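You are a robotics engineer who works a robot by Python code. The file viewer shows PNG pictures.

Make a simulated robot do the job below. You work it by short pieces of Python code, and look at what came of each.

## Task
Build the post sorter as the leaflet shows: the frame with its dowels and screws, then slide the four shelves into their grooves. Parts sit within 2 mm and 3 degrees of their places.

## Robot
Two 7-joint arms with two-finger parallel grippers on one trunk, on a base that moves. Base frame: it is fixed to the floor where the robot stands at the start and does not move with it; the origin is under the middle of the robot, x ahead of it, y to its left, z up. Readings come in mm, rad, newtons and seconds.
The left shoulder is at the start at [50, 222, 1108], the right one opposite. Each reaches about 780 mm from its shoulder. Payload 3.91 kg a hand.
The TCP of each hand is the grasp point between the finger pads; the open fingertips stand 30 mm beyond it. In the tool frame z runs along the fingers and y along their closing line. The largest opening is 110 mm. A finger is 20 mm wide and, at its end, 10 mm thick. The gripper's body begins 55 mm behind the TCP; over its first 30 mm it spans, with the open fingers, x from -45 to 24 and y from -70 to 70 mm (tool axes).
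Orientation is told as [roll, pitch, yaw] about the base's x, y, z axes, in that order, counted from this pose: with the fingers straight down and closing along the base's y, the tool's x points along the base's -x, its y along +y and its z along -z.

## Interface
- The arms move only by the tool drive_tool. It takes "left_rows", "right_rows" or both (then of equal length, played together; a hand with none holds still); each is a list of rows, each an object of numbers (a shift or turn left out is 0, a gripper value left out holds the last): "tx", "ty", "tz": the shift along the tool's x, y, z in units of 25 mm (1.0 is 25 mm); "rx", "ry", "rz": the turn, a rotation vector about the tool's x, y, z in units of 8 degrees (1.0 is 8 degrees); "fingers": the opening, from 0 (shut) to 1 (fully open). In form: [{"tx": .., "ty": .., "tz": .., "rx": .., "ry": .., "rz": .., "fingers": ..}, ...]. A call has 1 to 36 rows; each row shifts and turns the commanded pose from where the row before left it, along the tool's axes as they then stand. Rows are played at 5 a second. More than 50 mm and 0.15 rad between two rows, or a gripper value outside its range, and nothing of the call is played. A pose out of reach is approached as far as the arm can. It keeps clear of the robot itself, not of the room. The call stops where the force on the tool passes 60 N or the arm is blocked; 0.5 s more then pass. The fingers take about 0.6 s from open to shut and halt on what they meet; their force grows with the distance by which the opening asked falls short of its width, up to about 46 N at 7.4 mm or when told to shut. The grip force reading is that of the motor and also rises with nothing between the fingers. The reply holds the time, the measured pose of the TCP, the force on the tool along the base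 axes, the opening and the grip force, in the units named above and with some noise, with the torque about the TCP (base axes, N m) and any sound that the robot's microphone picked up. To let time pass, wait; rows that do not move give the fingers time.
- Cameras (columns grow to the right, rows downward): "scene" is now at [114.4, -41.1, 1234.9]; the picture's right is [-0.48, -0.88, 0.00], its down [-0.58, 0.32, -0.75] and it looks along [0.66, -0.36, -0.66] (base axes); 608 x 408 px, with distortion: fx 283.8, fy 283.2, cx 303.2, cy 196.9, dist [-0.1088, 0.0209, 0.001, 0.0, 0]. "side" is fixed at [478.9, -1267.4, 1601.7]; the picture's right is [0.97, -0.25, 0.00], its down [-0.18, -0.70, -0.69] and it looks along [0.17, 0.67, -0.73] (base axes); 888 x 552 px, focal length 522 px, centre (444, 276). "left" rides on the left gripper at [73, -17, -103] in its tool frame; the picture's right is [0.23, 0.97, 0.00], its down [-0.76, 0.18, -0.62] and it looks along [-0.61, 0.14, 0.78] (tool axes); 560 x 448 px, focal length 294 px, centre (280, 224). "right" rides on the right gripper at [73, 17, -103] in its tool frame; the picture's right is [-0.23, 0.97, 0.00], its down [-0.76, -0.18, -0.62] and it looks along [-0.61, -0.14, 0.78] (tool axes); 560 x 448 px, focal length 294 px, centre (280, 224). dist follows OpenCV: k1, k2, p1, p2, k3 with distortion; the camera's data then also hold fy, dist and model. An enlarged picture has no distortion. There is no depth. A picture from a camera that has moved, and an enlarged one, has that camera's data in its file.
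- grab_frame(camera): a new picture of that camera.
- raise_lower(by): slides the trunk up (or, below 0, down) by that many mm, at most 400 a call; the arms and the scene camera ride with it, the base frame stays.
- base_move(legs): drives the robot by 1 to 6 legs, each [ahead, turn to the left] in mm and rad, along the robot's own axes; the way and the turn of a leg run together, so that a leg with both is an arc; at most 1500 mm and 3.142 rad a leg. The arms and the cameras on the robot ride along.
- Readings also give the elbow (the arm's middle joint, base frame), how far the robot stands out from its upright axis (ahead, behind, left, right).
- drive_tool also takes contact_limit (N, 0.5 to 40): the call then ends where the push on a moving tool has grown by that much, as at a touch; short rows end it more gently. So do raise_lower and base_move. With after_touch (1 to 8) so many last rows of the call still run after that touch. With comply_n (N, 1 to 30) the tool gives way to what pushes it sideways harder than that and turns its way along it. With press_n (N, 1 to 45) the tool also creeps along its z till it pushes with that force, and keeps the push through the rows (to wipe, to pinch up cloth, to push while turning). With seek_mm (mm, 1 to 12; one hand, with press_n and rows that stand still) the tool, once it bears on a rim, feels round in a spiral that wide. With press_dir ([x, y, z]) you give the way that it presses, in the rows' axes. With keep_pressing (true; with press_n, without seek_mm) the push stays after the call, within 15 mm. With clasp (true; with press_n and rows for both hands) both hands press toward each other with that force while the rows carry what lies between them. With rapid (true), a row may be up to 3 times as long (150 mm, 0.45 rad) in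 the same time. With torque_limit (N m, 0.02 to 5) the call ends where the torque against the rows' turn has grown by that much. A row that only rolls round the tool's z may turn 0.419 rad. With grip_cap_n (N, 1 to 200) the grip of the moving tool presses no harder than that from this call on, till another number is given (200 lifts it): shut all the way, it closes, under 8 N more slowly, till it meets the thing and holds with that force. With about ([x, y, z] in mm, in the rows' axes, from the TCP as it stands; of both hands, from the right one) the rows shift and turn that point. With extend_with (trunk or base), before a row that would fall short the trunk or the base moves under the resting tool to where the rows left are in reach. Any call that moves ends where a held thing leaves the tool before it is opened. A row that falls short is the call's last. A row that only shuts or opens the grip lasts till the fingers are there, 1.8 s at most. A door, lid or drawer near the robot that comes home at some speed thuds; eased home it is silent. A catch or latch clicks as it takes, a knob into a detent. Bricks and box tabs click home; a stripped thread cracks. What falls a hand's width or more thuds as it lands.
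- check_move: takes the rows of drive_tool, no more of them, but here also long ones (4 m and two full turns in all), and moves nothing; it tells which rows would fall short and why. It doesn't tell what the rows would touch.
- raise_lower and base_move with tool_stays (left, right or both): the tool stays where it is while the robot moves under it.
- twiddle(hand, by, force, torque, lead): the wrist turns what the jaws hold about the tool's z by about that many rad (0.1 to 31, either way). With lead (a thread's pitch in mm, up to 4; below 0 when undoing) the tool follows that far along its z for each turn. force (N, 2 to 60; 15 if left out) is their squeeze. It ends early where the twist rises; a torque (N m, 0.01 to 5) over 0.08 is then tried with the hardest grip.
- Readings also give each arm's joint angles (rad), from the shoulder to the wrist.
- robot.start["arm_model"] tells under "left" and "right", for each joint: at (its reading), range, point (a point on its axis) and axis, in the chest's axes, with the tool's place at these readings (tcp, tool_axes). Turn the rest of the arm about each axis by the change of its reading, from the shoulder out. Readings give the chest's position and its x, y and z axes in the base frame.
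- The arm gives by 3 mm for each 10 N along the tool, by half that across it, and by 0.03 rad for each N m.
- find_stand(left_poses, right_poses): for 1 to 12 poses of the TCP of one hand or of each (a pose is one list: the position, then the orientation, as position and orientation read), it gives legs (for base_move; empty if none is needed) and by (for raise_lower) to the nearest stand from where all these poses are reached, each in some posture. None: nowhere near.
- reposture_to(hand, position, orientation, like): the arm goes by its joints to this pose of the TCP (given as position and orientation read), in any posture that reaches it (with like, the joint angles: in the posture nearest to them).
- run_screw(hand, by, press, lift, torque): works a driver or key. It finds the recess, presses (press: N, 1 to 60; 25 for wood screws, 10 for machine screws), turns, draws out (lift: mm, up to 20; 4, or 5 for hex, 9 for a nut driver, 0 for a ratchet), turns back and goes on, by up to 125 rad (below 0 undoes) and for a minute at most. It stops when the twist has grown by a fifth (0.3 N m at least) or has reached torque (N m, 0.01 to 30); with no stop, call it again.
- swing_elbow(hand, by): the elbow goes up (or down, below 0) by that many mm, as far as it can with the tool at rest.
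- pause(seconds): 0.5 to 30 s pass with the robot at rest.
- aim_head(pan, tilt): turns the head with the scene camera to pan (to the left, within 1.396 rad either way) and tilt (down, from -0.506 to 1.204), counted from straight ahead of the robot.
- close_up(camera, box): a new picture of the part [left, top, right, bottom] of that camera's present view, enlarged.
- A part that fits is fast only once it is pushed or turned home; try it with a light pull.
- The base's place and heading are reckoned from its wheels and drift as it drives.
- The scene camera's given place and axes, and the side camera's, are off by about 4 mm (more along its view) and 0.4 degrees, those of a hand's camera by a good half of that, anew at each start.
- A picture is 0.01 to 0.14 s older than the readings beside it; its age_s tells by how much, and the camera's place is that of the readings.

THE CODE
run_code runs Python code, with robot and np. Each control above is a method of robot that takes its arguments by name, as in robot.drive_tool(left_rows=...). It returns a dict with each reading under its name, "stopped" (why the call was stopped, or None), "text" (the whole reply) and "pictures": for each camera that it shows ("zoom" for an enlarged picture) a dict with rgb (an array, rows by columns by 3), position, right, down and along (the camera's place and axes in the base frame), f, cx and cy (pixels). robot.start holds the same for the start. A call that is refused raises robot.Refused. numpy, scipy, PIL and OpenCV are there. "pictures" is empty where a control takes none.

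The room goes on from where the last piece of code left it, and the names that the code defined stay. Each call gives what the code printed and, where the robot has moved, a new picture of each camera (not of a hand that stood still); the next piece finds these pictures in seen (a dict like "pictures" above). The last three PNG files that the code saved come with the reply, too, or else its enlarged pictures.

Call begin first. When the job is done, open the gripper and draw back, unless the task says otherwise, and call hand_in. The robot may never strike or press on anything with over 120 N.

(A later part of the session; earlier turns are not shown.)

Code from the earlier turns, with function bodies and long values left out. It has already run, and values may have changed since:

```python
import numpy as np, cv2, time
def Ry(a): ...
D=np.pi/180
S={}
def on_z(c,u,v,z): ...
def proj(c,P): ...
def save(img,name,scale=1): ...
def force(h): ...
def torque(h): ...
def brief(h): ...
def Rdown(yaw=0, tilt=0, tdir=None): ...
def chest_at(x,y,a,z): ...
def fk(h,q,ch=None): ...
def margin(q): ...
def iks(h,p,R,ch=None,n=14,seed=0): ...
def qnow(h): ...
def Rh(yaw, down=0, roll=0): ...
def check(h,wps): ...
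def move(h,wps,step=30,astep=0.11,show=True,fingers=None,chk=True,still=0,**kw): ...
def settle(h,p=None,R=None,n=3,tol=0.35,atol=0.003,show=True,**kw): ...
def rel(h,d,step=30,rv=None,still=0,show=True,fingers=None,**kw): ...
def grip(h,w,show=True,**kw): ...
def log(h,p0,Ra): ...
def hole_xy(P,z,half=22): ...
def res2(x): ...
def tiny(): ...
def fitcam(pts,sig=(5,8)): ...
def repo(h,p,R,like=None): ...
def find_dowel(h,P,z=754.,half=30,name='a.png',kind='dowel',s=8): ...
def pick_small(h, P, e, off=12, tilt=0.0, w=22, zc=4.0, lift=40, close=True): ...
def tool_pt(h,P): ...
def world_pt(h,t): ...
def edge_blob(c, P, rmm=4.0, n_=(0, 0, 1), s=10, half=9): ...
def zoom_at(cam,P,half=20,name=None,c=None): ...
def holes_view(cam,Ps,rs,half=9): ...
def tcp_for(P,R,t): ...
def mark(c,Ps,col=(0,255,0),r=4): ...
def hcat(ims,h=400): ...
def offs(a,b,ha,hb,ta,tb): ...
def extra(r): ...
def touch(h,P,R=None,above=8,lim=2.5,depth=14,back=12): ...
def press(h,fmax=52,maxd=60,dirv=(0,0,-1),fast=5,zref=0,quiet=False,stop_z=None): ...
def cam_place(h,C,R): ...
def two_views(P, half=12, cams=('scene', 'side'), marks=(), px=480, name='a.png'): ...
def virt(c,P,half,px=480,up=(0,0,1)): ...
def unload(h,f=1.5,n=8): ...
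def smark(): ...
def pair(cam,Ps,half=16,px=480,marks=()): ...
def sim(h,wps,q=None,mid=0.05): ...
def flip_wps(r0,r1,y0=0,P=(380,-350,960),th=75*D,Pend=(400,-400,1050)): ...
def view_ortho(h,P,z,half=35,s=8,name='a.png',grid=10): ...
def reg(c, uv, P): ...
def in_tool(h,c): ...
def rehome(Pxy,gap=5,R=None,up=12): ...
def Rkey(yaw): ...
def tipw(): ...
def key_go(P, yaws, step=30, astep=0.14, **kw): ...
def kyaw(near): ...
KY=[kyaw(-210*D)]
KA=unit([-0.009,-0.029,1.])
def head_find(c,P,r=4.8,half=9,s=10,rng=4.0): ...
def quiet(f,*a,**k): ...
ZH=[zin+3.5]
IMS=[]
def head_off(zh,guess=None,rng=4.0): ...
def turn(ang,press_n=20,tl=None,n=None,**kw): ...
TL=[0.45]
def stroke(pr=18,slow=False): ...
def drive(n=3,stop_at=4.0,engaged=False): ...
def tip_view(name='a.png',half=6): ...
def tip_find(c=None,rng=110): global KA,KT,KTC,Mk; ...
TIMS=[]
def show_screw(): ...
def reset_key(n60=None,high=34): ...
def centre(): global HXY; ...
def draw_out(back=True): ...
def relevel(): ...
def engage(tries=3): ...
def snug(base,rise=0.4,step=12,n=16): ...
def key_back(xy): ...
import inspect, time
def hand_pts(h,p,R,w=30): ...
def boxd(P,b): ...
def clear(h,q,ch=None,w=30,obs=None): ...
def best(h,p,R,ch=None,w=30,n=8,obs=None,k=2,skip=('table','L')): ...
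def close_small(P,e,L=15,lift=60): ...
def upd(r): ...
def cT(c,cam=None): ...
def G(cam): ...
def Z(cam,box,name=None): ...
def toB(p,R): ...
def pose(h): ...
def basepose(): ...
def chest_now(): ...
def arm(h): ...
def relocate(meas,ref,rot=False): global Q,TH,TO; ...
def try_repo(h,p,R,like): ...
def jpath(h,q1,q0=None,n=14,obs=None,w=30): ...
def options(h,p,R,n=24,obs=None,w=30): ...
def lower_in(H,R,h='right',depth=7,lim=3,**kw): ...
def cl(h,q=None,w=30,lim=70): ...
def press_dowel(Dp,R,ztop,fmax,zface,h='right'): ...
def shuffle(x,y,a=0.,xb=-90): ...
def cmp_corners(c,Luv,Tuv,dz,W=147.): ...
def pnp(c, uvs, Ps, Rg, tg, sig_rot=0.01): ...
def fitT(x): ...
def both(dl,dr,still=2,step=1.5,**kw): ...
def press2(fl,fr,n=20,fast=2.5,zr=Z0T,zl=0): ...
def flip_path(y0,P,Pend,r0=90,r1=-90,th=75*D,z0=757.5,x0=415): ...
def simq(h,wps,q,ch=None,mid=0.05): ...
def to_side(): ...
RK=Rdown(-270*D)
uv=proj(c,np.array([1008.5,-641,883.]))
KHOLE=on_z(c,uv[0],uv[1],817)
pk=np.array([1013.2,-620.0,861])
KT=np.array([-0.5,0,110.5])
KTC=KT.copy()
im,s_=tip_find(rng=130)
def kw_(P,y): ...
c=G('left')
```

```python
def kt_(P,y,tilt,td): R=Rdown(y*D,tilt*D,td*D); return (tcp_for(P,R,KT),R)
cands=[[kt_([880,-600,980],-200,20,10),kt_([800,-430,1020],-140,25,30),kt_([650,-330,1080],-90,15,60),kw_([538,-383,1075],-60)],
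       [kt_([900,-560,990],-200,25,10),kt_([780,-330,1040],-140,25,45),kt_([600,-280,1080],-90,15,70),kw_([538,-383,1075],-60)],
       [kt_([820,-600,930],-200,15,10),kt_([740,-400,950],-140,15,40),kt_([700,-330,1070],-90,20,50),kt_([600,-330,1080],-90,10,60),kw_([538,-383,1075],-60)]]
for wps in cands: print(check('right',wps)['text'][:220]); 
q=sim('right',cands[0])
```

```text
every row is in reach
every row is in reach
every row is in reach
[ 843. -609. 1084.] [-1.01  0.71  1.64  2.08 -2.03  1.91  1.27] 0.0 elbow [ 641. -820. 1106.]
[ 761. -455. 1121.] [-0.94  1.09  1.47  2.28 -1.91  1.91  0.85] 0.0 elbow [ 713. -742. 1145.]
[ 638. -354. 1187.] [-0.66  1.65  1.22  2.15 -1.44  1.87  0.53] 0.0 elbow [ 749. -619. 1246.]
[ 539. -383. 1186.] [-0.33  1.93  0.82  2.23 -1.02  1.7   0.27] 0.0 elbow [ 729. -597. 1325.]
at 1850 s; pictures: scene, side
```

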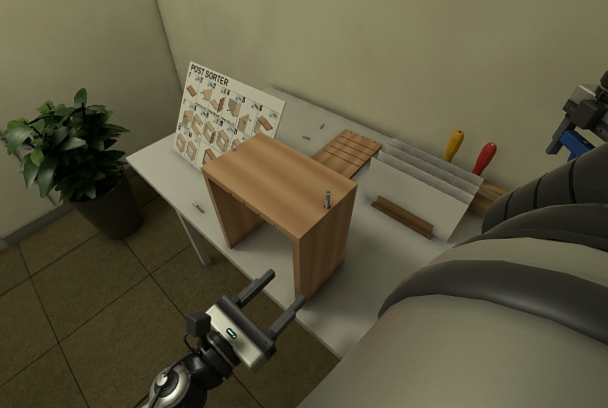

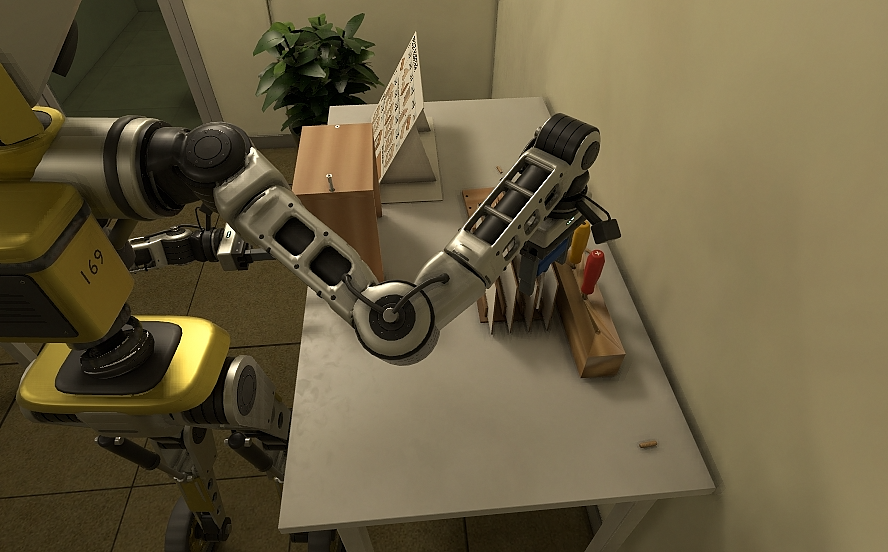

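```python
KPATH=cands[0]
move('right',KPATH,astep=0.13); arm('right'); KY[0]=kyaw(-60*D)
rel('left',[92,0,0],step=8,contact_limit=3)
grip('left',20,show=False); grip('left',0)
ZTOP=1003.3
c,im,p2w=view_ortho('right',[538,-383],1036,half=25,s=10,grid=5)
```

```text
right p=[536.1, -386.3, 1187.5] z=[0.006, 0.019, -1.0] x=[-0.505, 0.863, 0.013] F=[-0.1, -0.4, 0.0] T=[-0.03, 0.0, 0.0] w=75.6 g=45.9
right q [-0.75  1.85  1.31  2.25 -1.07  1.83  0.36] elbow [ 737. -572. 1291.]
left p=[503.7, -384.1, 889.8] z=[1.0, 0.001, 0.002] x=[-0.002, -0.0, 1.0] F=[-0.3, 0.5, -0.5] T=[-0.05, -0.01, 0.02] w=60.2 g=0.1
left p=[503.3, -383.8, 889.8] z=[1.0, 0.007, 0.003] x=[-0.003, -0.0, 1.0] F=[-2.3, 0.5, 2.7] T=[-0.08, 0.94, -0.2] w=14.7 g=45.6
at 1862 s; pictures: scene, right, left, side, a.png
```

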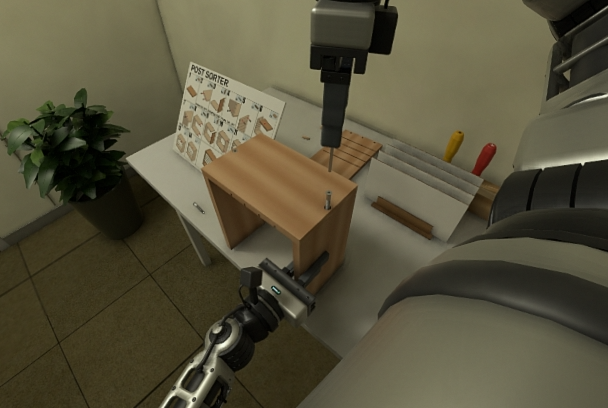

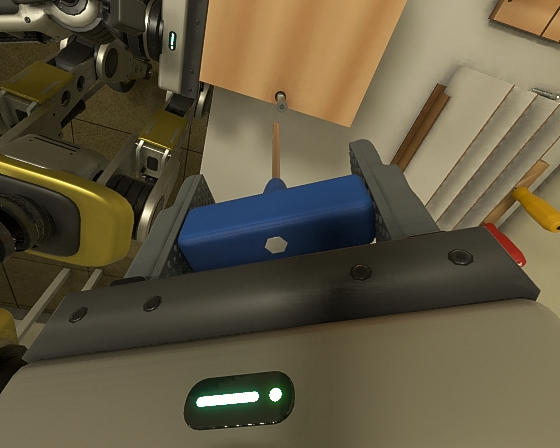

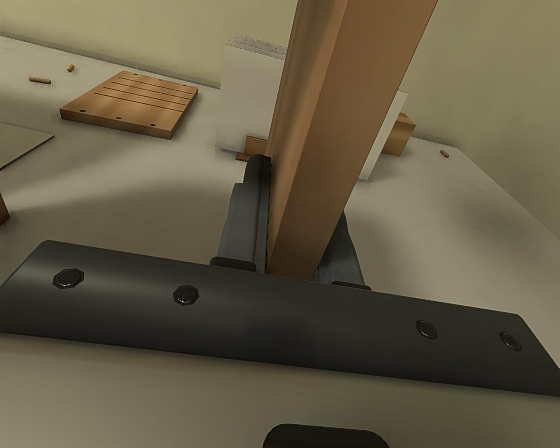

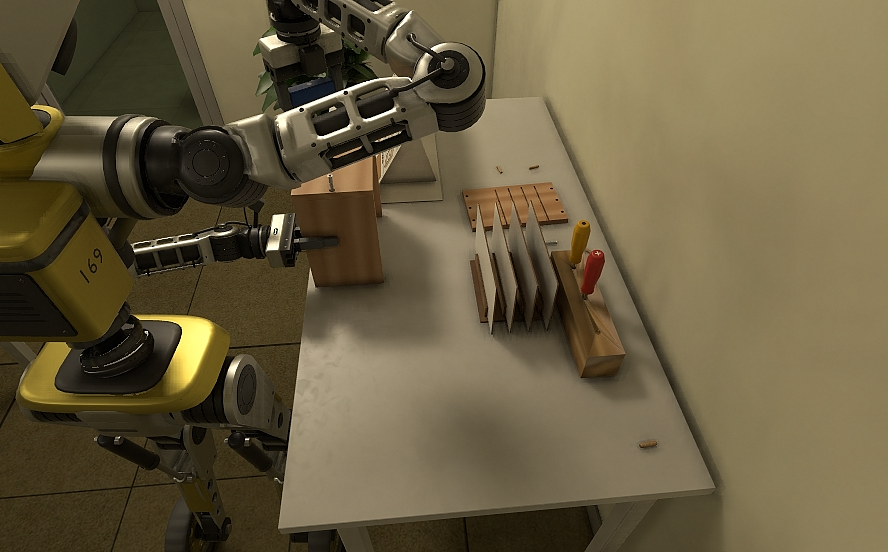

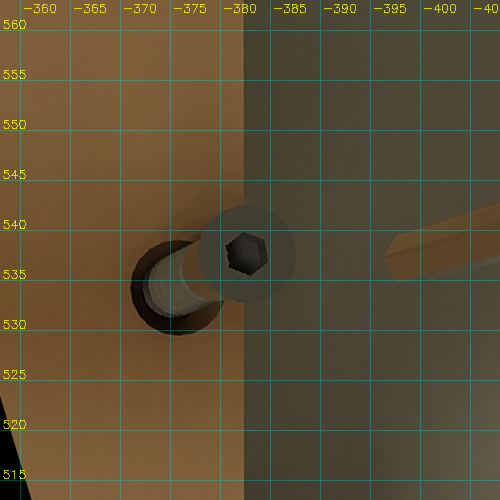

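```python
grip('left',20); grip('left',13,show=False); grip('left',0)
HXY=np.array([537.6,-382.7]); Hs=np.array([537.6,-382.7,ZTOP]); ZH[0]=1034.0; TL[0]=0.4; IMS.clear(); TIMS.clear()
q7=qnow('right')[6]; print(q7)
key_go([*HXY,1072],KY[0]+np.radians(np.degrees(q7+2.65))); arm('right'); print(np.degrees(KY[0]),tipw())
im,s_=tip_find(rng=130); TIMS.append(im); print(KT,s_)
key_go([*HXY,ZH[0]+8],KY[0]); off=centre(); print(off,HXY); q,sc,im=head_off(ZH[0]); IMS.append(im); show_screw()
```

```text
left p=[503.3, -384.0, 890.3] z=[1.0, 0.003, -0.002] x=[0.002, -0.0, 1.0] F=[0.3, 0.1, -0.3] T=[0.0, 0.0, 0.01] w=20.0 g=0.0
left p=[503.3, -384.1, 889.3] z=[1.0, 0.005, -0.0] x=[0.0, 0.0, 1.0] F=[-0.9, -1.4, 4.0] T=[-0.44, 0.19, 0.16] w=15.1 g=40.5
0.363
right q [-0.78  1.86  1.3   2.22 -1.07  1.83 -2.68] elbow [ 737. -572. 1292.]
113.61179719923112 [ 537.53 -382.04 1071.28]
[ -0.87  -2.91 110.5 ] 0.958913398466534
[-0.8  -0.2   0.54] [ 537.87 -383.69]
at 1875 s; pictures: scene, right, side, a.png
```

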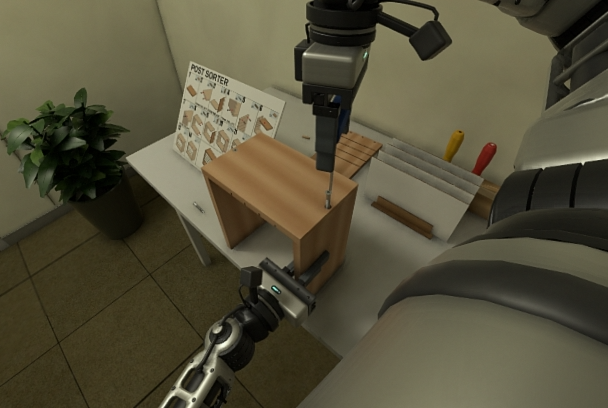

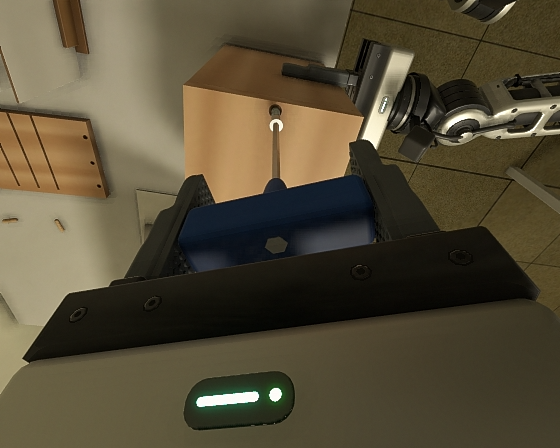

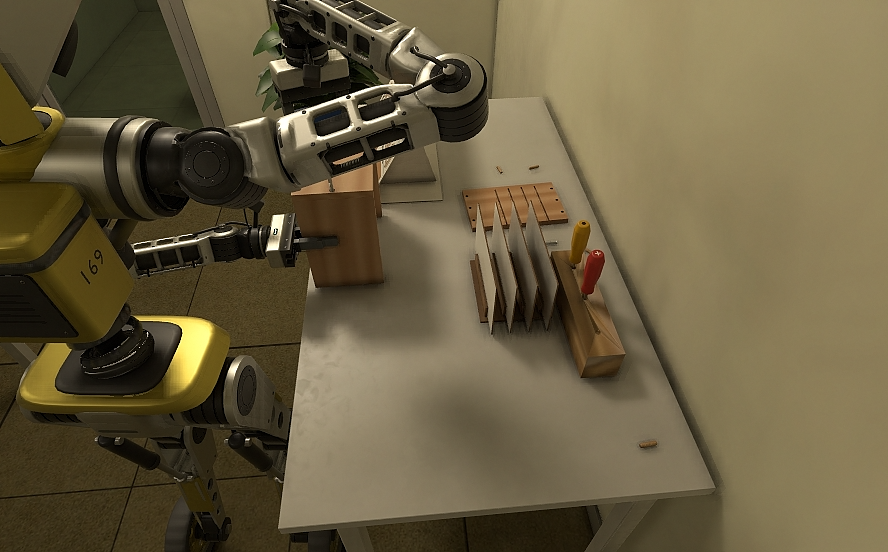

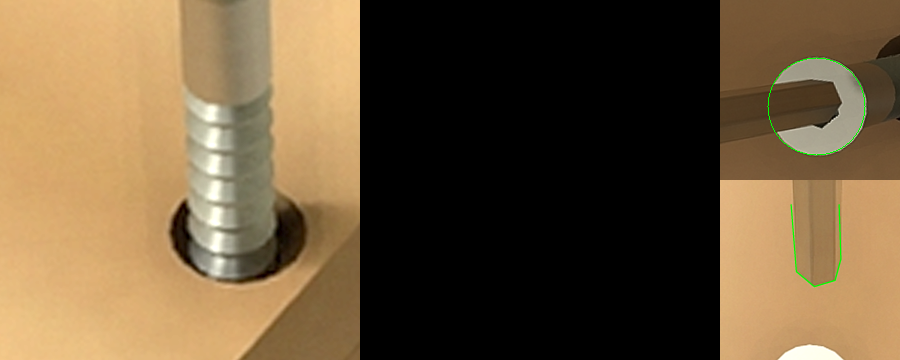

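```python
t0=time.time(); print(drive(1)); print(ZH[0]-ZTOP,TL,time.time()-t0, brief('left')); show_screw()
```

```text
not in [(-3.1, [0.9, 2.3])] -3.8 Tz 0.06999999999999999
   tip [-1.57 -0.53] 1.01   not in [(-2.2, [-0.4, 2.6])] -3.9 Tz 0.04999999999999999
   tip [-2.05 -1.87] 0.89   not in [(-3.5, [-0.3, -0.5])] -4.3 Tz 0.059999999999999984
   tip [ 0.16 -1.91] 0.79 no engage
False
30.700000000000045 [0.4] 177.0264184474945 left p=[501.1, -385.2, 889.5] z=[0.999, 0.015, 0.033] x=[-0.033, 0.0, 0.999] F=[-1.1, 0.4, 0.4] T=[0.24, -0.02, -0.13] w=15.1 g=41.2
at 1918 s; pictures: scene, right, left, side, a.png
```

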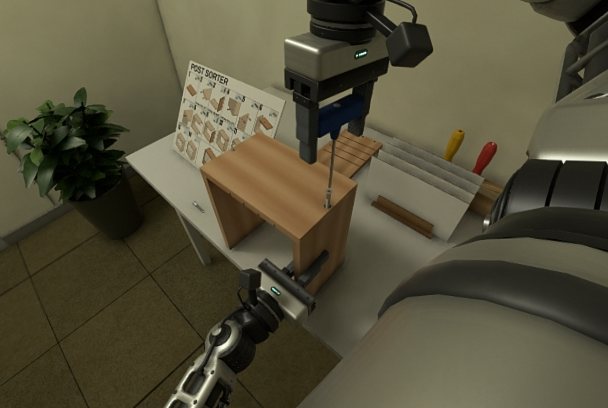

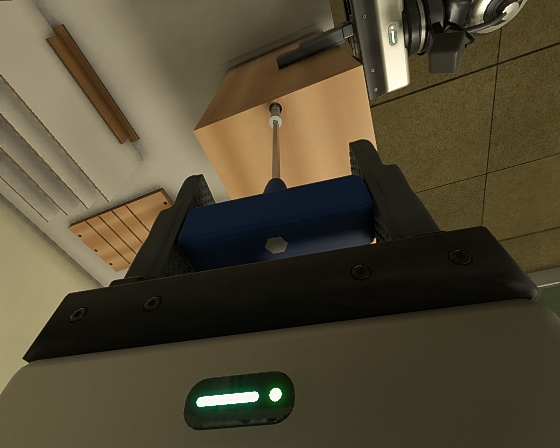

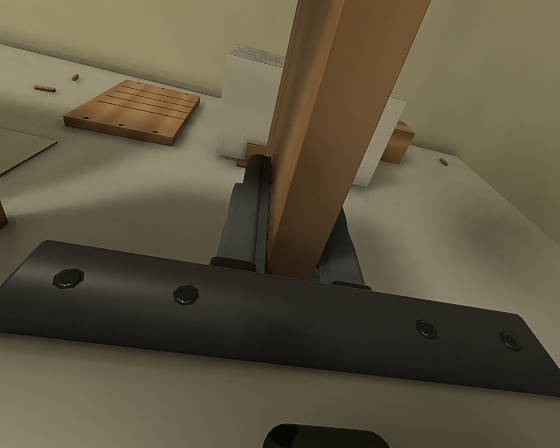

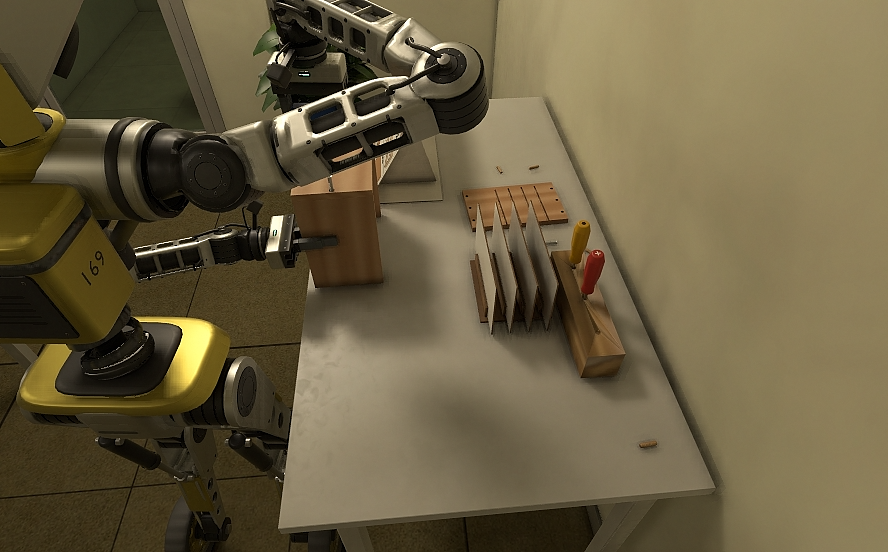

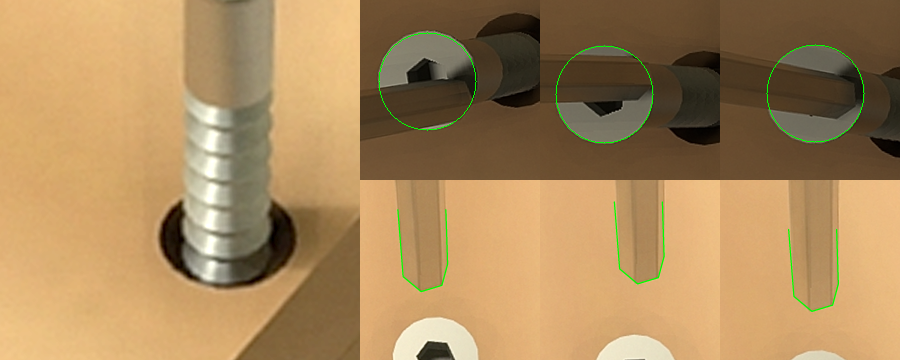

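```python
ZH[0]=1031.0
t0=time.time(); print(drive(1)); print(ZH[0]-ZTOP,TL,time.time()-t0, brief('left')); show_screw()
```

```text
not in [(-0.0, [1.7, -1.9]), (-1.2, [0.9, -1.2]), (-1.9, [2.6, -0.6])] -3.3 Tz 0.15999999999999998
   tip [-0.07  0.18] 1.02 in [(-3.8, [2.4, 0.6])]
stroke 204 tip [ 535.8 -385.5   22.9] Tz 0.21 0.2 F [ 1.1 -3.6 14.7] q7 2.53
!! the left forearm leant on something, up to 21 N 
   tip [-1.42 -1.3 ] 0.82 False
24.512929025407857 [0.4] 173.75873231887817 left p=[499.6, -384.5, 889.2] z=[0.999, 0.022, 0.044] x=[-0.044, 0.001, 0.999] F=[-1.8, 0.1, 0.8] T=[0.39, -0.76, 0.36] w=15.1 g=41.7
at 1961 s; pictures: scene, right, side, a.png
```

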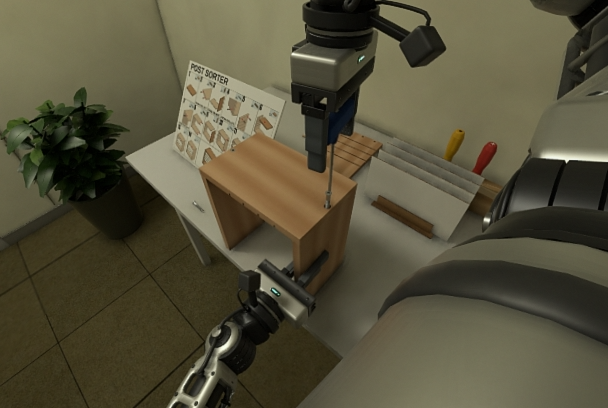

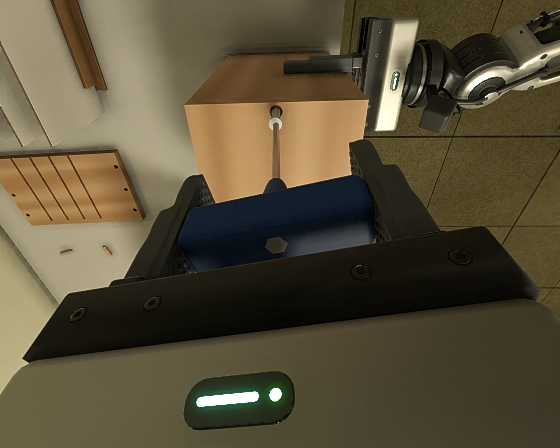

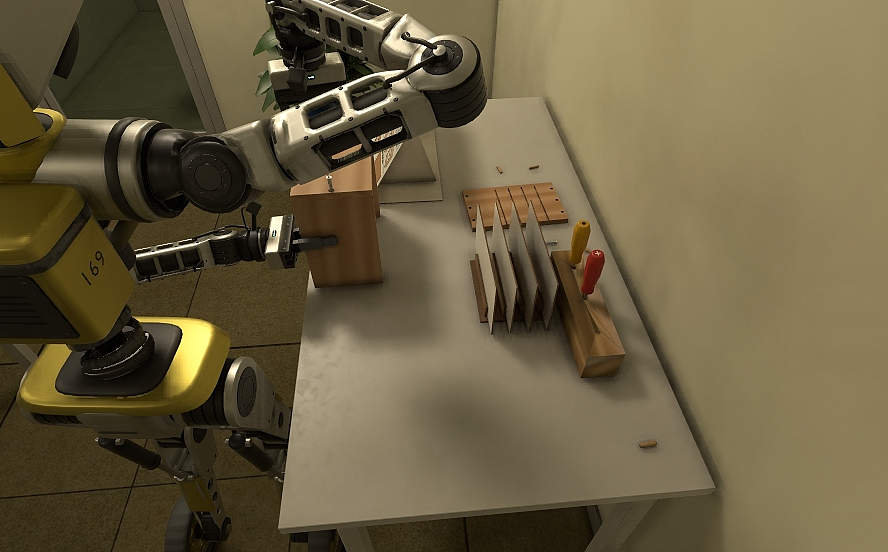

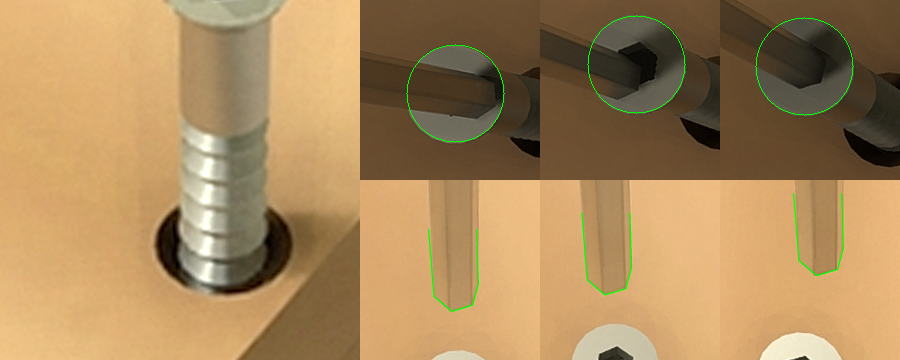

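```python
arm('left'); arm('right'); print(chest_now()[0], S['trunk travel left (down, up)'])
print(np.round(fk('left',qnow('left'))[2]))
Z('side',[0,150,330,420],'b.png')
r=upd(robot.aim_head(pan=0.0,tilt=1.2)); save(G('scene'),'a.png',1.5)
r=upd(robot.pause(seconds=1)); print(extra(r),brief('left'))
```

```text
left q [ 0.26 -0.03 -1.15  1.33 -0.94  0.36 -1.99] elbow [  45. -493.  932.]
right q [-0.49  1.89  0.87  2.29 -1.11  1.66 -2.52] elbow [ 735. -590. 1306.]
[ 224.8  -643.31 1217.2 ] [-458.0, 24.0]
[[  73. -577. 1217.]
 [   9. -570. 1217.]
 [  14. -548. 1131.]
 [  45. -490.  932.]
 [ 128. -455.  903.]
 [ 310. -388.  883.]
 [ 365. -387.  885.]]
[] left p=[499.7, -384.5, 889.1] z=[0.999, 0.021, 0.045] x=[-0.045, -0.0, 0.999] F=[-0.2, -0.6, 0.2] T=[-0.24, -0.53, 0.07] w=15.1 g=41.3
at 1964 s; pictures: scene, side, b.png, a.png
```

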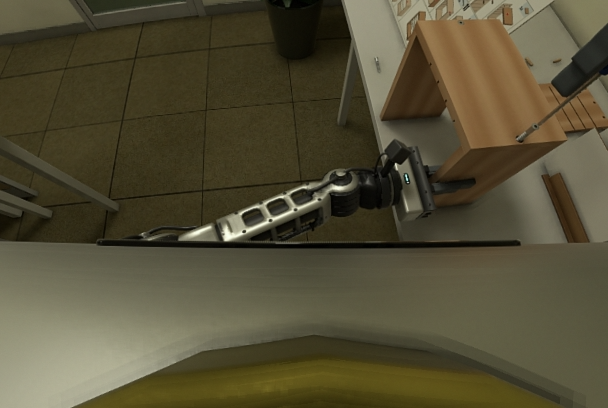

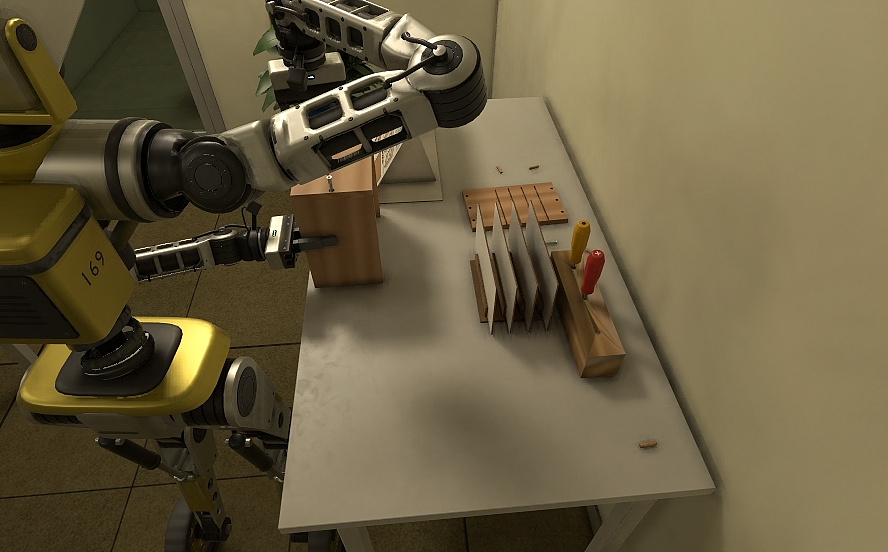

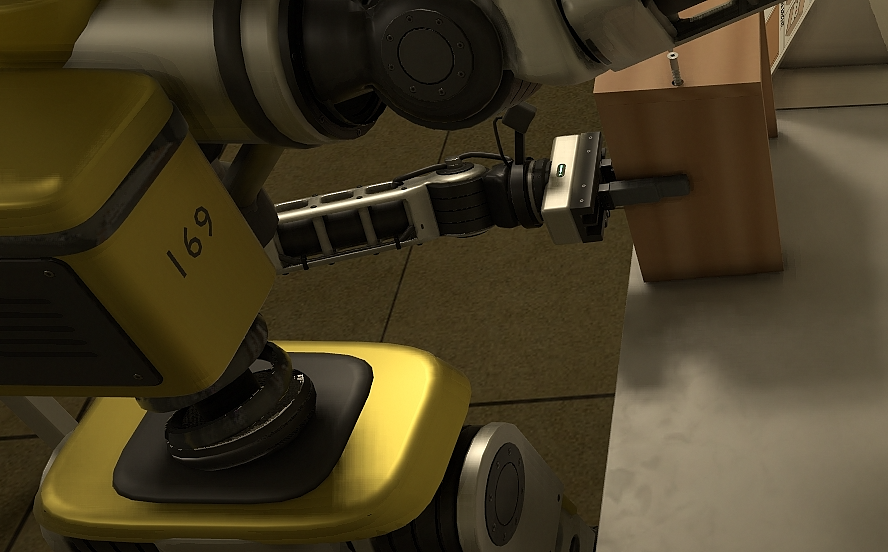

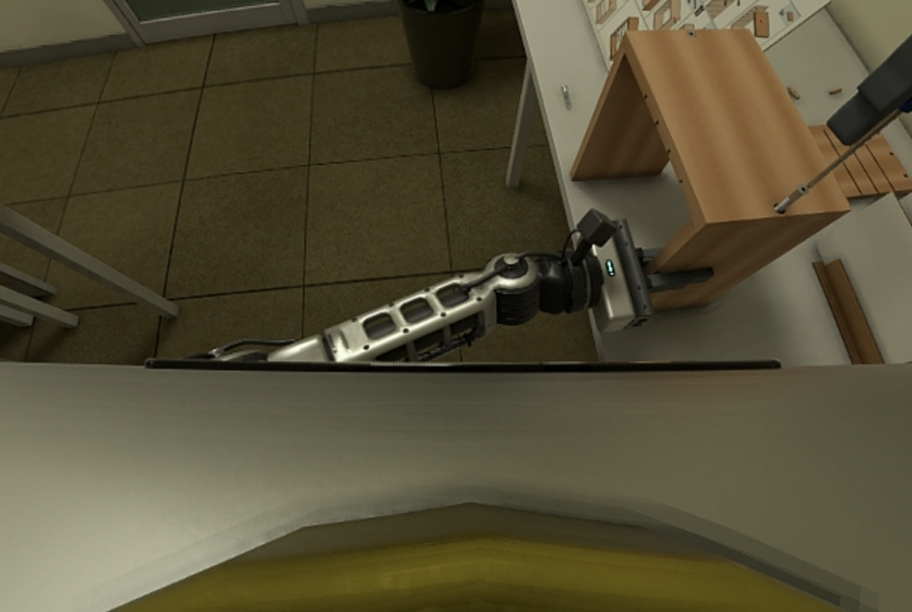

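```python
r=upd(robot.aim_head(pan=-0.75,tilt=0.8))
quiet(rel,'right',[0,0,15],step=5)
def reseat_left(z=None,yaw=None,w=24):
    grip('left',w,show=False); p,Rn=pose('left')
    yw=np.arctan2(Rn[1,2],Rn[0,2]) if yaw is None else yaw
    if z is not None: p[2]=z
    move('left',[(p,Rh(yw,0,0))],step=12,show=False); settle('left',p,Rh(yw,0,0),n=2,tol=1,atol=0.006,show=False)
reseat_left(z=952,yaw=0.7*D,w=30)
r=upd(robot.swing_elbow(hand='left',by=40)); arm('left')
grip('left',13,show=False); grip('left',0)
c,im,p2w=view_ortho('right',HXY,ZH[0],half=25,s=10,grid=5)
```

```text
left q [ 0.59  0.09 -1.46  1.58 -0.51  0.02 -2.04] elbow [  22. -405.  971.]
left p=[499.0, -384.8, 951.0] z=[1.0, 0.013, 0.01] x=[-0.01, 0.0, 1.0] F=[0.3, -0.7, 0.0] T=[-0.02, 0.2, 0.31] w=14.8 g=41.5
at 1975 s; pictures: scene, right, left, side, a.png
```

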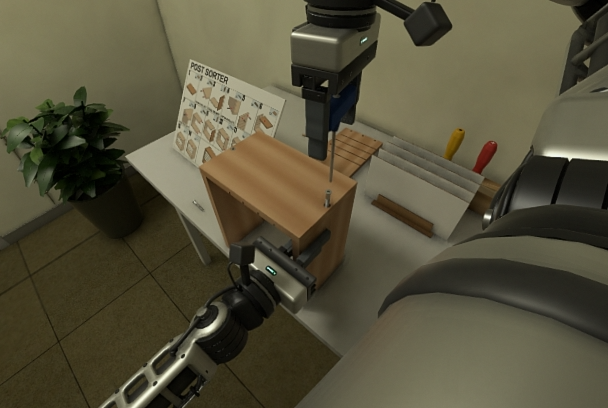

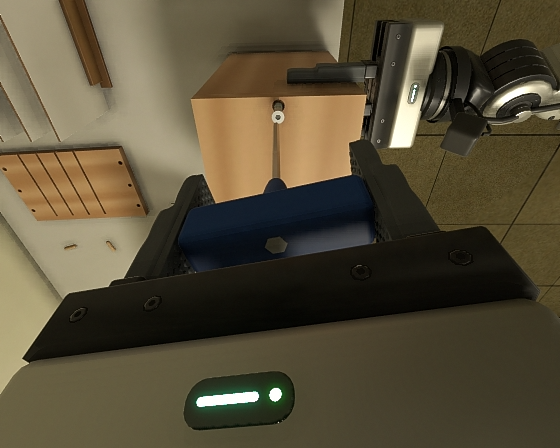

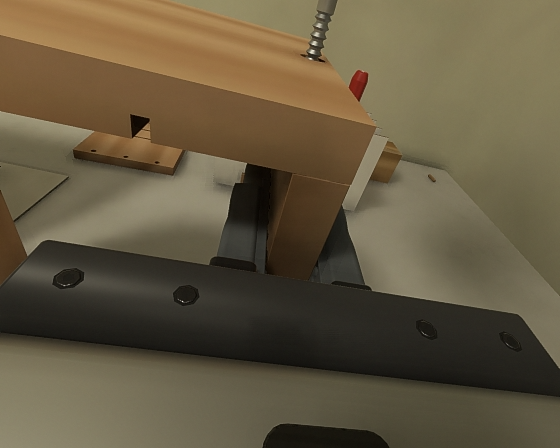

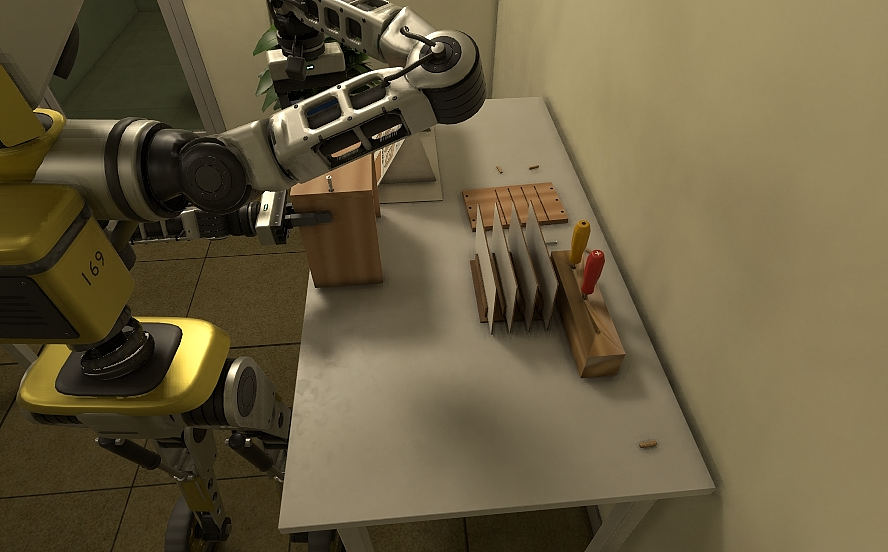

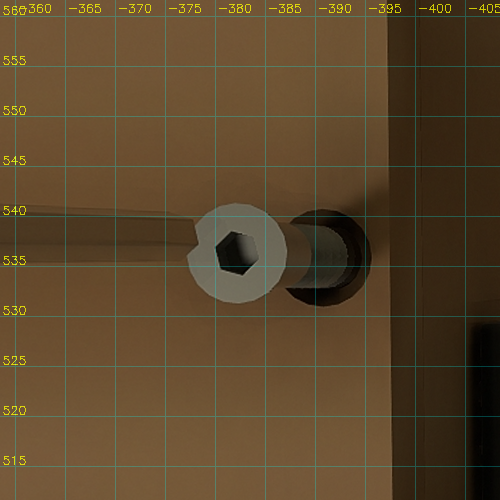

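```python
grip('left',24,show=False); r=upd(robot.swing_elbow(hand='left',by=45)); arm('left'); grip('left',13,show=False); grip('left',0)
def engage(tries=3,thr=None):
    thr=max(0.13,min(0.25,TL[0]*0.55)) if thr is None else thr
    for k in range(tries):
        if centre() is None: return False
        r=quiet(rel,'right',[0,0,-8],step=1.5,contact_limit=3); lg=[]
        for j in range(3):
            z=tipw()[2]-ZH[0]; q,sc,im=head_off(ZH[0]); off=q-world_pt('right',KTC); lg.append((round(float(z),1),np.round(off[:2],1).tolist()))
            if z<-2.0 or np.hypot(*off[:2])<0.6 or j==2: break
            dz=-0.8 if force('right')[2]<2 else 0.0
            quiet(rel,'right',[off[0]*0.6,off[1]*0.6,dz],step=1,still=1)
        IMS.append(im)
        r=turn(40*D,press_n=10,n=10,tl=TL[0]+0.4)
        if torque('right')[2]<thr and not r['stopped']: r=turn(30*D,press_n=14,n=8,tl=TL[0]+0.35-min(torque('right')[2],0))
        if r['stopped']: print('  stop in engage',extra(r))
        if torque('right')[2]>thr or r['stopped']: print('in',lg); return True
        print('  not in',lg,round(tipw()[2]-ZH[0],1),'Tz',torque('right')[2])
        reset_key()
    return False
TL[0]=0.25; HXY=np.array([536.3,-382.2])
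key_go([*HXY,ZH[0]+6],KY[0])
t0=time.time(); print(drive(2)); print(ZH[0]-ZTOP,TL,time.time()-t0, brief('left')); show_screw()
```

```text
left q [ 0.58  0.09 -1.46  1.57 -0.51  0.03 -2.04] elbow [  21. -408.  968.]
left p=[497.9, -384.4, 952.4] z=[1.0, 0.011, 0.01] x=[-0.01, 0.0, 1.0] F=[1.6, -0.8, 0.2] T=[0.09, -0.88, -0.19] w=14.9 g=41.6
in [(-0.5, [-0.4, -1.6]), (-0.7, [-0.5, -1.4]), (-2.2, [2.3, -0.3])]
stroke 262 tip [ 534.4 -384.7   19.4] Tz 0.24 0.29 F [ 0.2 -2.  18.8] q7 2.43
   tip [-0.33 -1.06] 0.85 in [(0.5, [-0.6, -1.1]), (0.4, [0.7, -0.1]), (0.8, [0.0, 1.3])]
stroke 264 tip [ 536.3 -384.8   16.8] Tz 0.31 0.38 F [-0.5 -3.2 16.5] q7 2.43
   tip [-2.12 -0.49] 0.91 False
20.09953845712994 [np.float64(0.3799999999999999)] 194.84110951423645 left p=[498.9, -383.7, 951.8] z=[1.0, 0.01, 0.01] x=[-0.01, -0.0, 1.0] F=[-0.3, -0.7, 0.3] T=[-0.05, 0.09, 0.2] w=14.9 g=40.9
at 2032 s; pictures: scene, right, left, side, a.png
```

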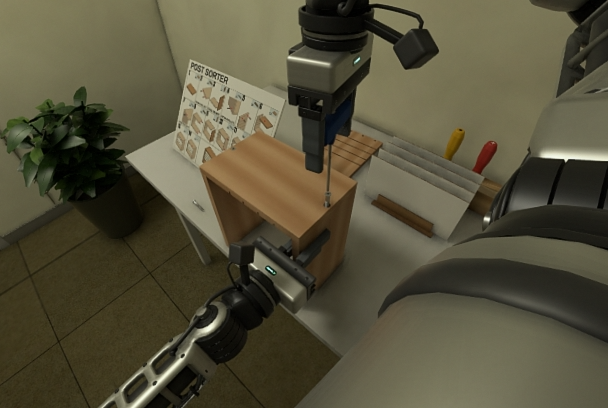

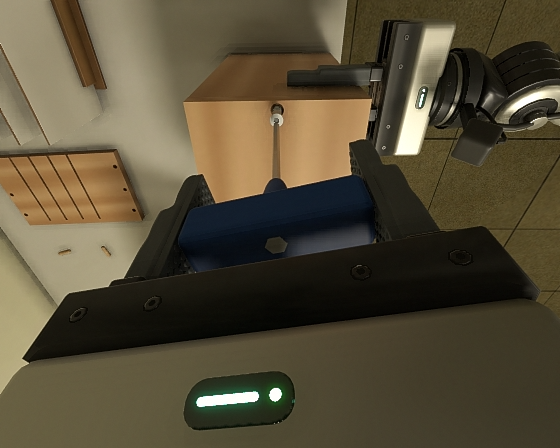

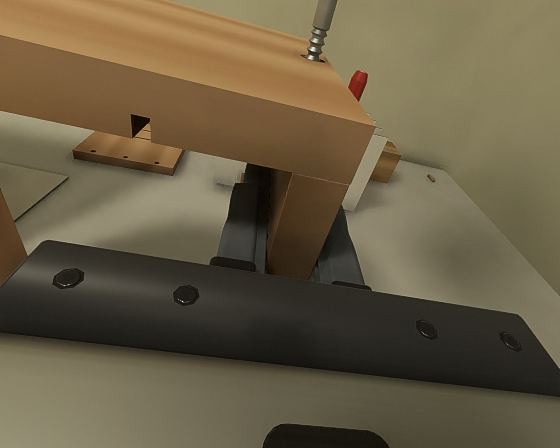

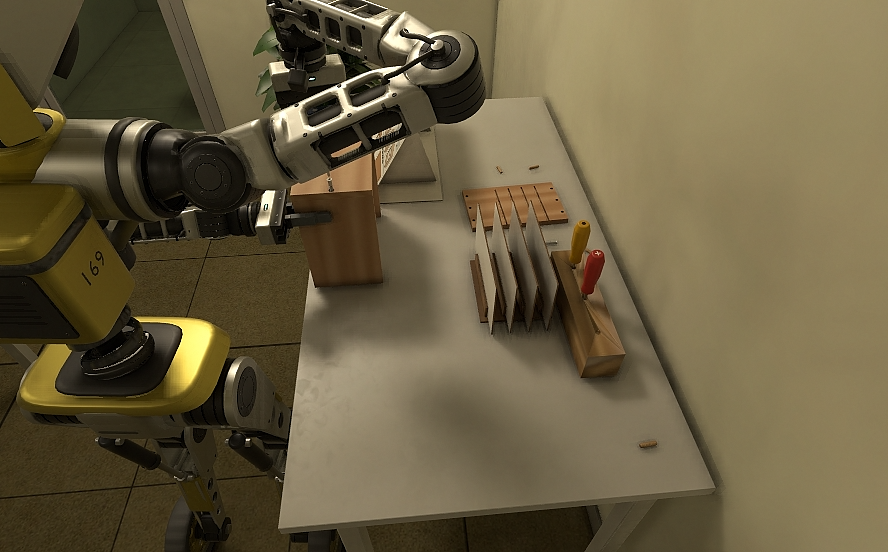

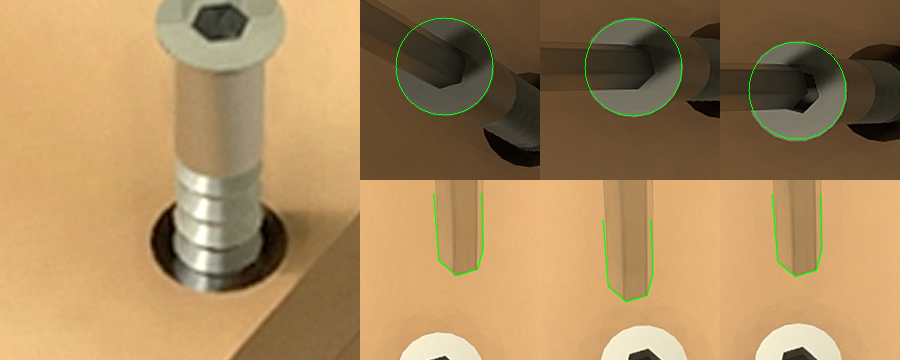

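```python
t0=time.time(); print(drive(3)); print(ZH[0]-ZTOP,TL,time.time()-t0, brief('left')); show_screw()
```

```text
not in [(-1.0, [-0.6, 0.2]), (-1.0, [-0.6, 0.2]), (-1.0, [-0.6, 0.2])] -1.1 Tz 0.019999999999999997
   tip [-0.33 -0.91] 0.9 in [(-1.4, [0.6, 0.1]), (-1.4, [0.5, 0.1])]
stroke 224 tip [ 537.4 -385.8   13.8] Tz 0.38 0.45 F [-0.8 -2.5 14.8] q7 2.41
   tip [-0.29 -1.19] 0.84 in [(-1.1, [2.2, -2.9]), (-1.8, [0.9, 0.6]), (-2.0, [1.7, 0.6])]
stroke 262 tip [ 536.8 -385.2   11.5] Tz 0.48 0.54 F [ 0.  -3.3 18. ] q7 2.47
   tip [-0.    0.61] 0.94 in [(-0.2, [-0.8, 0.6]), (-1.7, [0.0, 1.7]), (-2.3, [2.1, 1.9])]
stroke 263 tip [ 536.9 -386.1    9.9] Tz 0.56 0.58 F [ 1.5 -6.3 15.9] q7 2.42
   tip [-0.75 -0.  ] 0.89 False
12.42035339517588 [np.float64(0.5799999999999998)] 547.8215336799622 left p=[498.7, -383.0, 952.2] z=[1.0, 0.009, 0.01] x=[-0.01, -0.0, 1.0] F=[-0.5, 0.9, 2.0] T=[0.07, -0.15, -0.16] w=14.9 g=41.5
at 2130 s; pictures: scene, right, side, a.png
```

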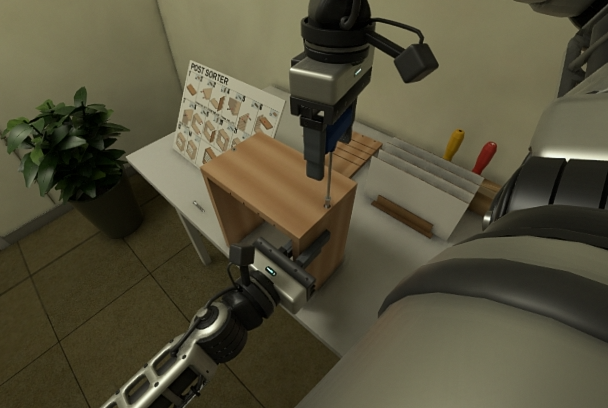

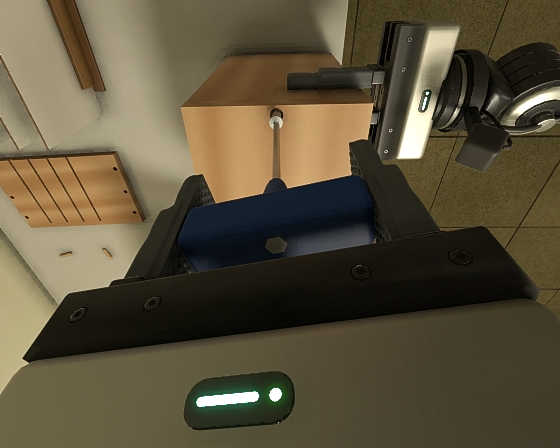

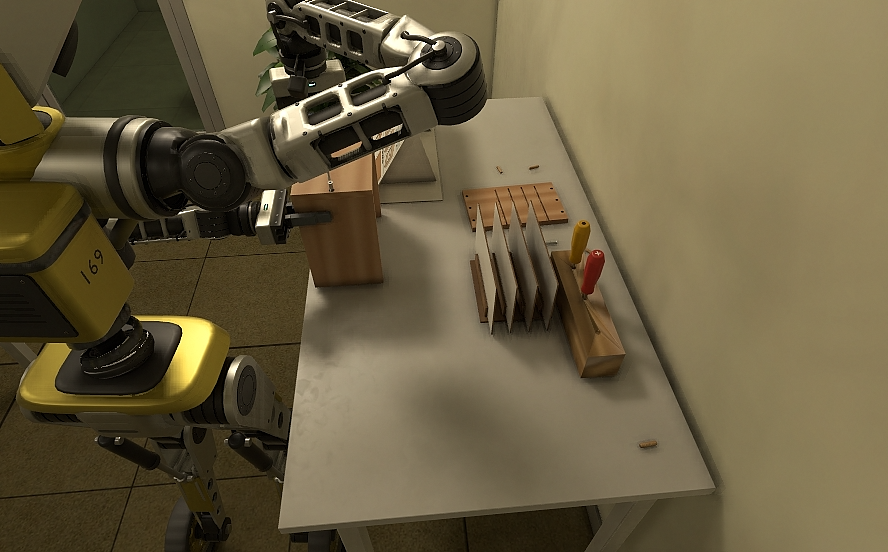

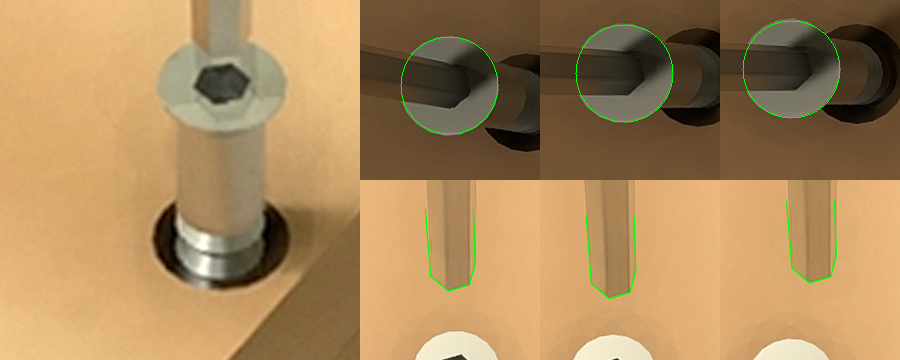

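```python
def now(): return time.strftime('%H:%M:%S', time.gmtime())
print(now()); t0=time.time(); print(drive(3)); print(ZH[0]-ZTOP,TL,time.time()-t0, brief('left')); show_screw()
```

```text
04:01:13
in [(-3.6, [-0.1, 1.7])]
stroke 263 tip [ 535.2 -386.     6.9] Tz 0.66 0.7 F [ 0.2 -7.3 19. ] q7 2.45
   tip [-1.43 -3.48] 0.74 in [(-2.1, [-2.1, -0.2])]
stroke 263 tip [ 535.3 -382.8    4.4] Tz 0.7 0.82 F [-2.1 -2.  18.4] q7 2.46
   tip [-2.42 -0.41] 0.27 in [(-5.3, [1.2, -1.8])]
stroke 263 tip [ 532.5 -385.2    1.2] Tz 0.82 0.83 F [-1.7 -3.4 15.9] q7 2.39
   tip [-2.45 -1.86] 0.9 False
4.493608838506475 [np.float64(0.8299999999999997)] 389.80006980895996 left p=[496.5, -383.9, 951.6] z=[1.0, 0.012, 0.011] x=[-0.011, -0.0, 1.0] F=[0.7, 1.7, -0.1] T=[0.07, -0.84, -0.06] w=14.9 g=41.1
at 2210 s; pictures: scene, right, side, a.png
```

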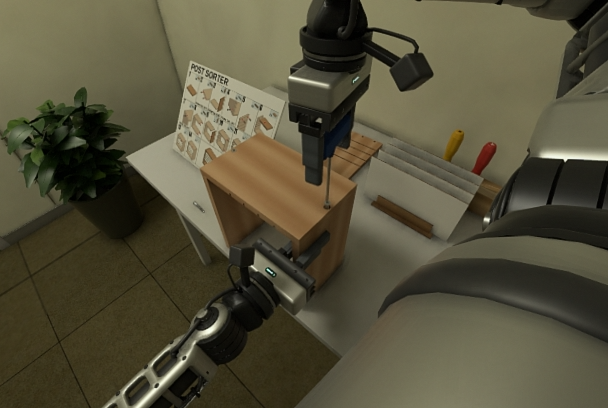

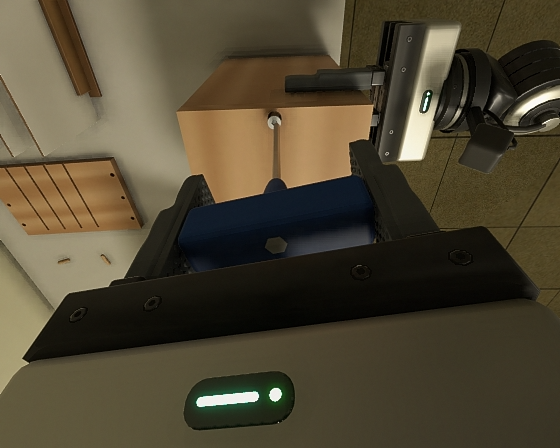

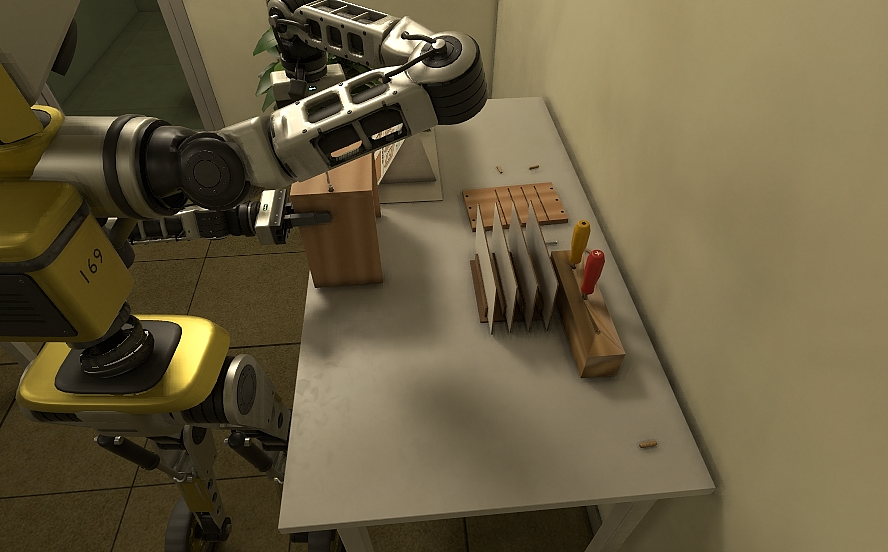

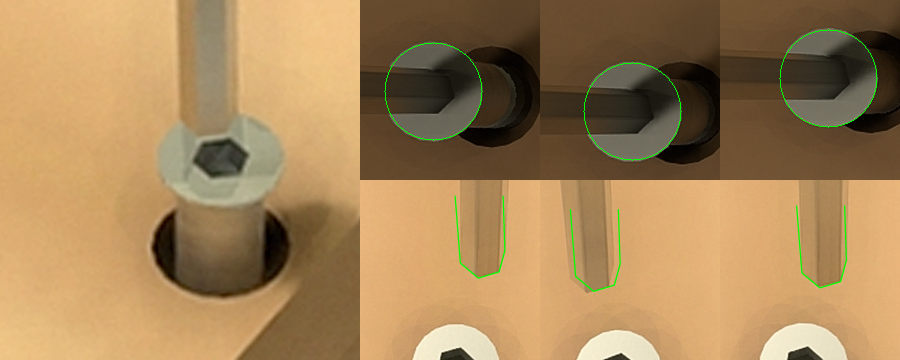

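```python
t0=time.time(); print(drive(3,stop_at=0.0)); print(ZH[0]-ZTOP,TL,time.time()-t0, brief('left'),brief('right')); show_screw()
```

```text
not in [(-0.2, [0.4, -2.0]), (-0.2, [1.5, -0.3]), (0.2, [0.6, 0.0])] 0.8 Tz 0.04999999999999999
   tip [-1.71  1.14] 1.01 in [(0.9, [1.8, 1.7]), (-0.6, [-0.3, 0.8]), (-0.6, [-0.4, 0.7])]
stroke 224 tip [ 533.9 -387.6    1.4] Tz 0.88 0.91 F [-2.6 -6.7 17.9] q7 2.5
   tip [-0.53 -1.48] 0.78 in [(-1.7, [0.0, -1.0]), (-1.7, [0.4, -1.5]), (-0.8, [-0.3, -0.6])]
stroke 261 tip [ 536.4 -384.3   -1.2] Tz 0.93 1.0 F [ 0.1 -2.9 17.2] q7 2.52
   tip [-1.37 -2.39] 0.88 in [(-0.6, [-1.8, -1.7]), (-1.3, [-1.6, -1.9]), (-3.8, [-1.4, -2.4])]
stroke 264 tip [ 535.2 -385.    -4.2] Tz 0.98 1.09 F [ 1.   0.1 18. ] q7 2.49
   tip [-2.26  0.06] 1.02 False
-1.2284615253004176 [np.float64(1.0899999999999999)] 483.5554451942444 left p=[497.8, -385.0, 952.2] z=[1.0, 0.013, 0.011] x=[-0.011, -0.0, 1.0] F=[0.4, 1.2, -1.1] T=[0.09, -0.93, -0.16] w=14.9 g=41.4 right p=[536.4, -382.1, 1119.8] z=[0.002, -0.023, -1.0] x=[0.231, -0.973, 0.023] F=[-0.3, 0.3, -0.2] T=[0.02, 0.02, -0.01] w=75.6 g=46.0
at 2306 s; pictures: scene, right, side, a.png
```

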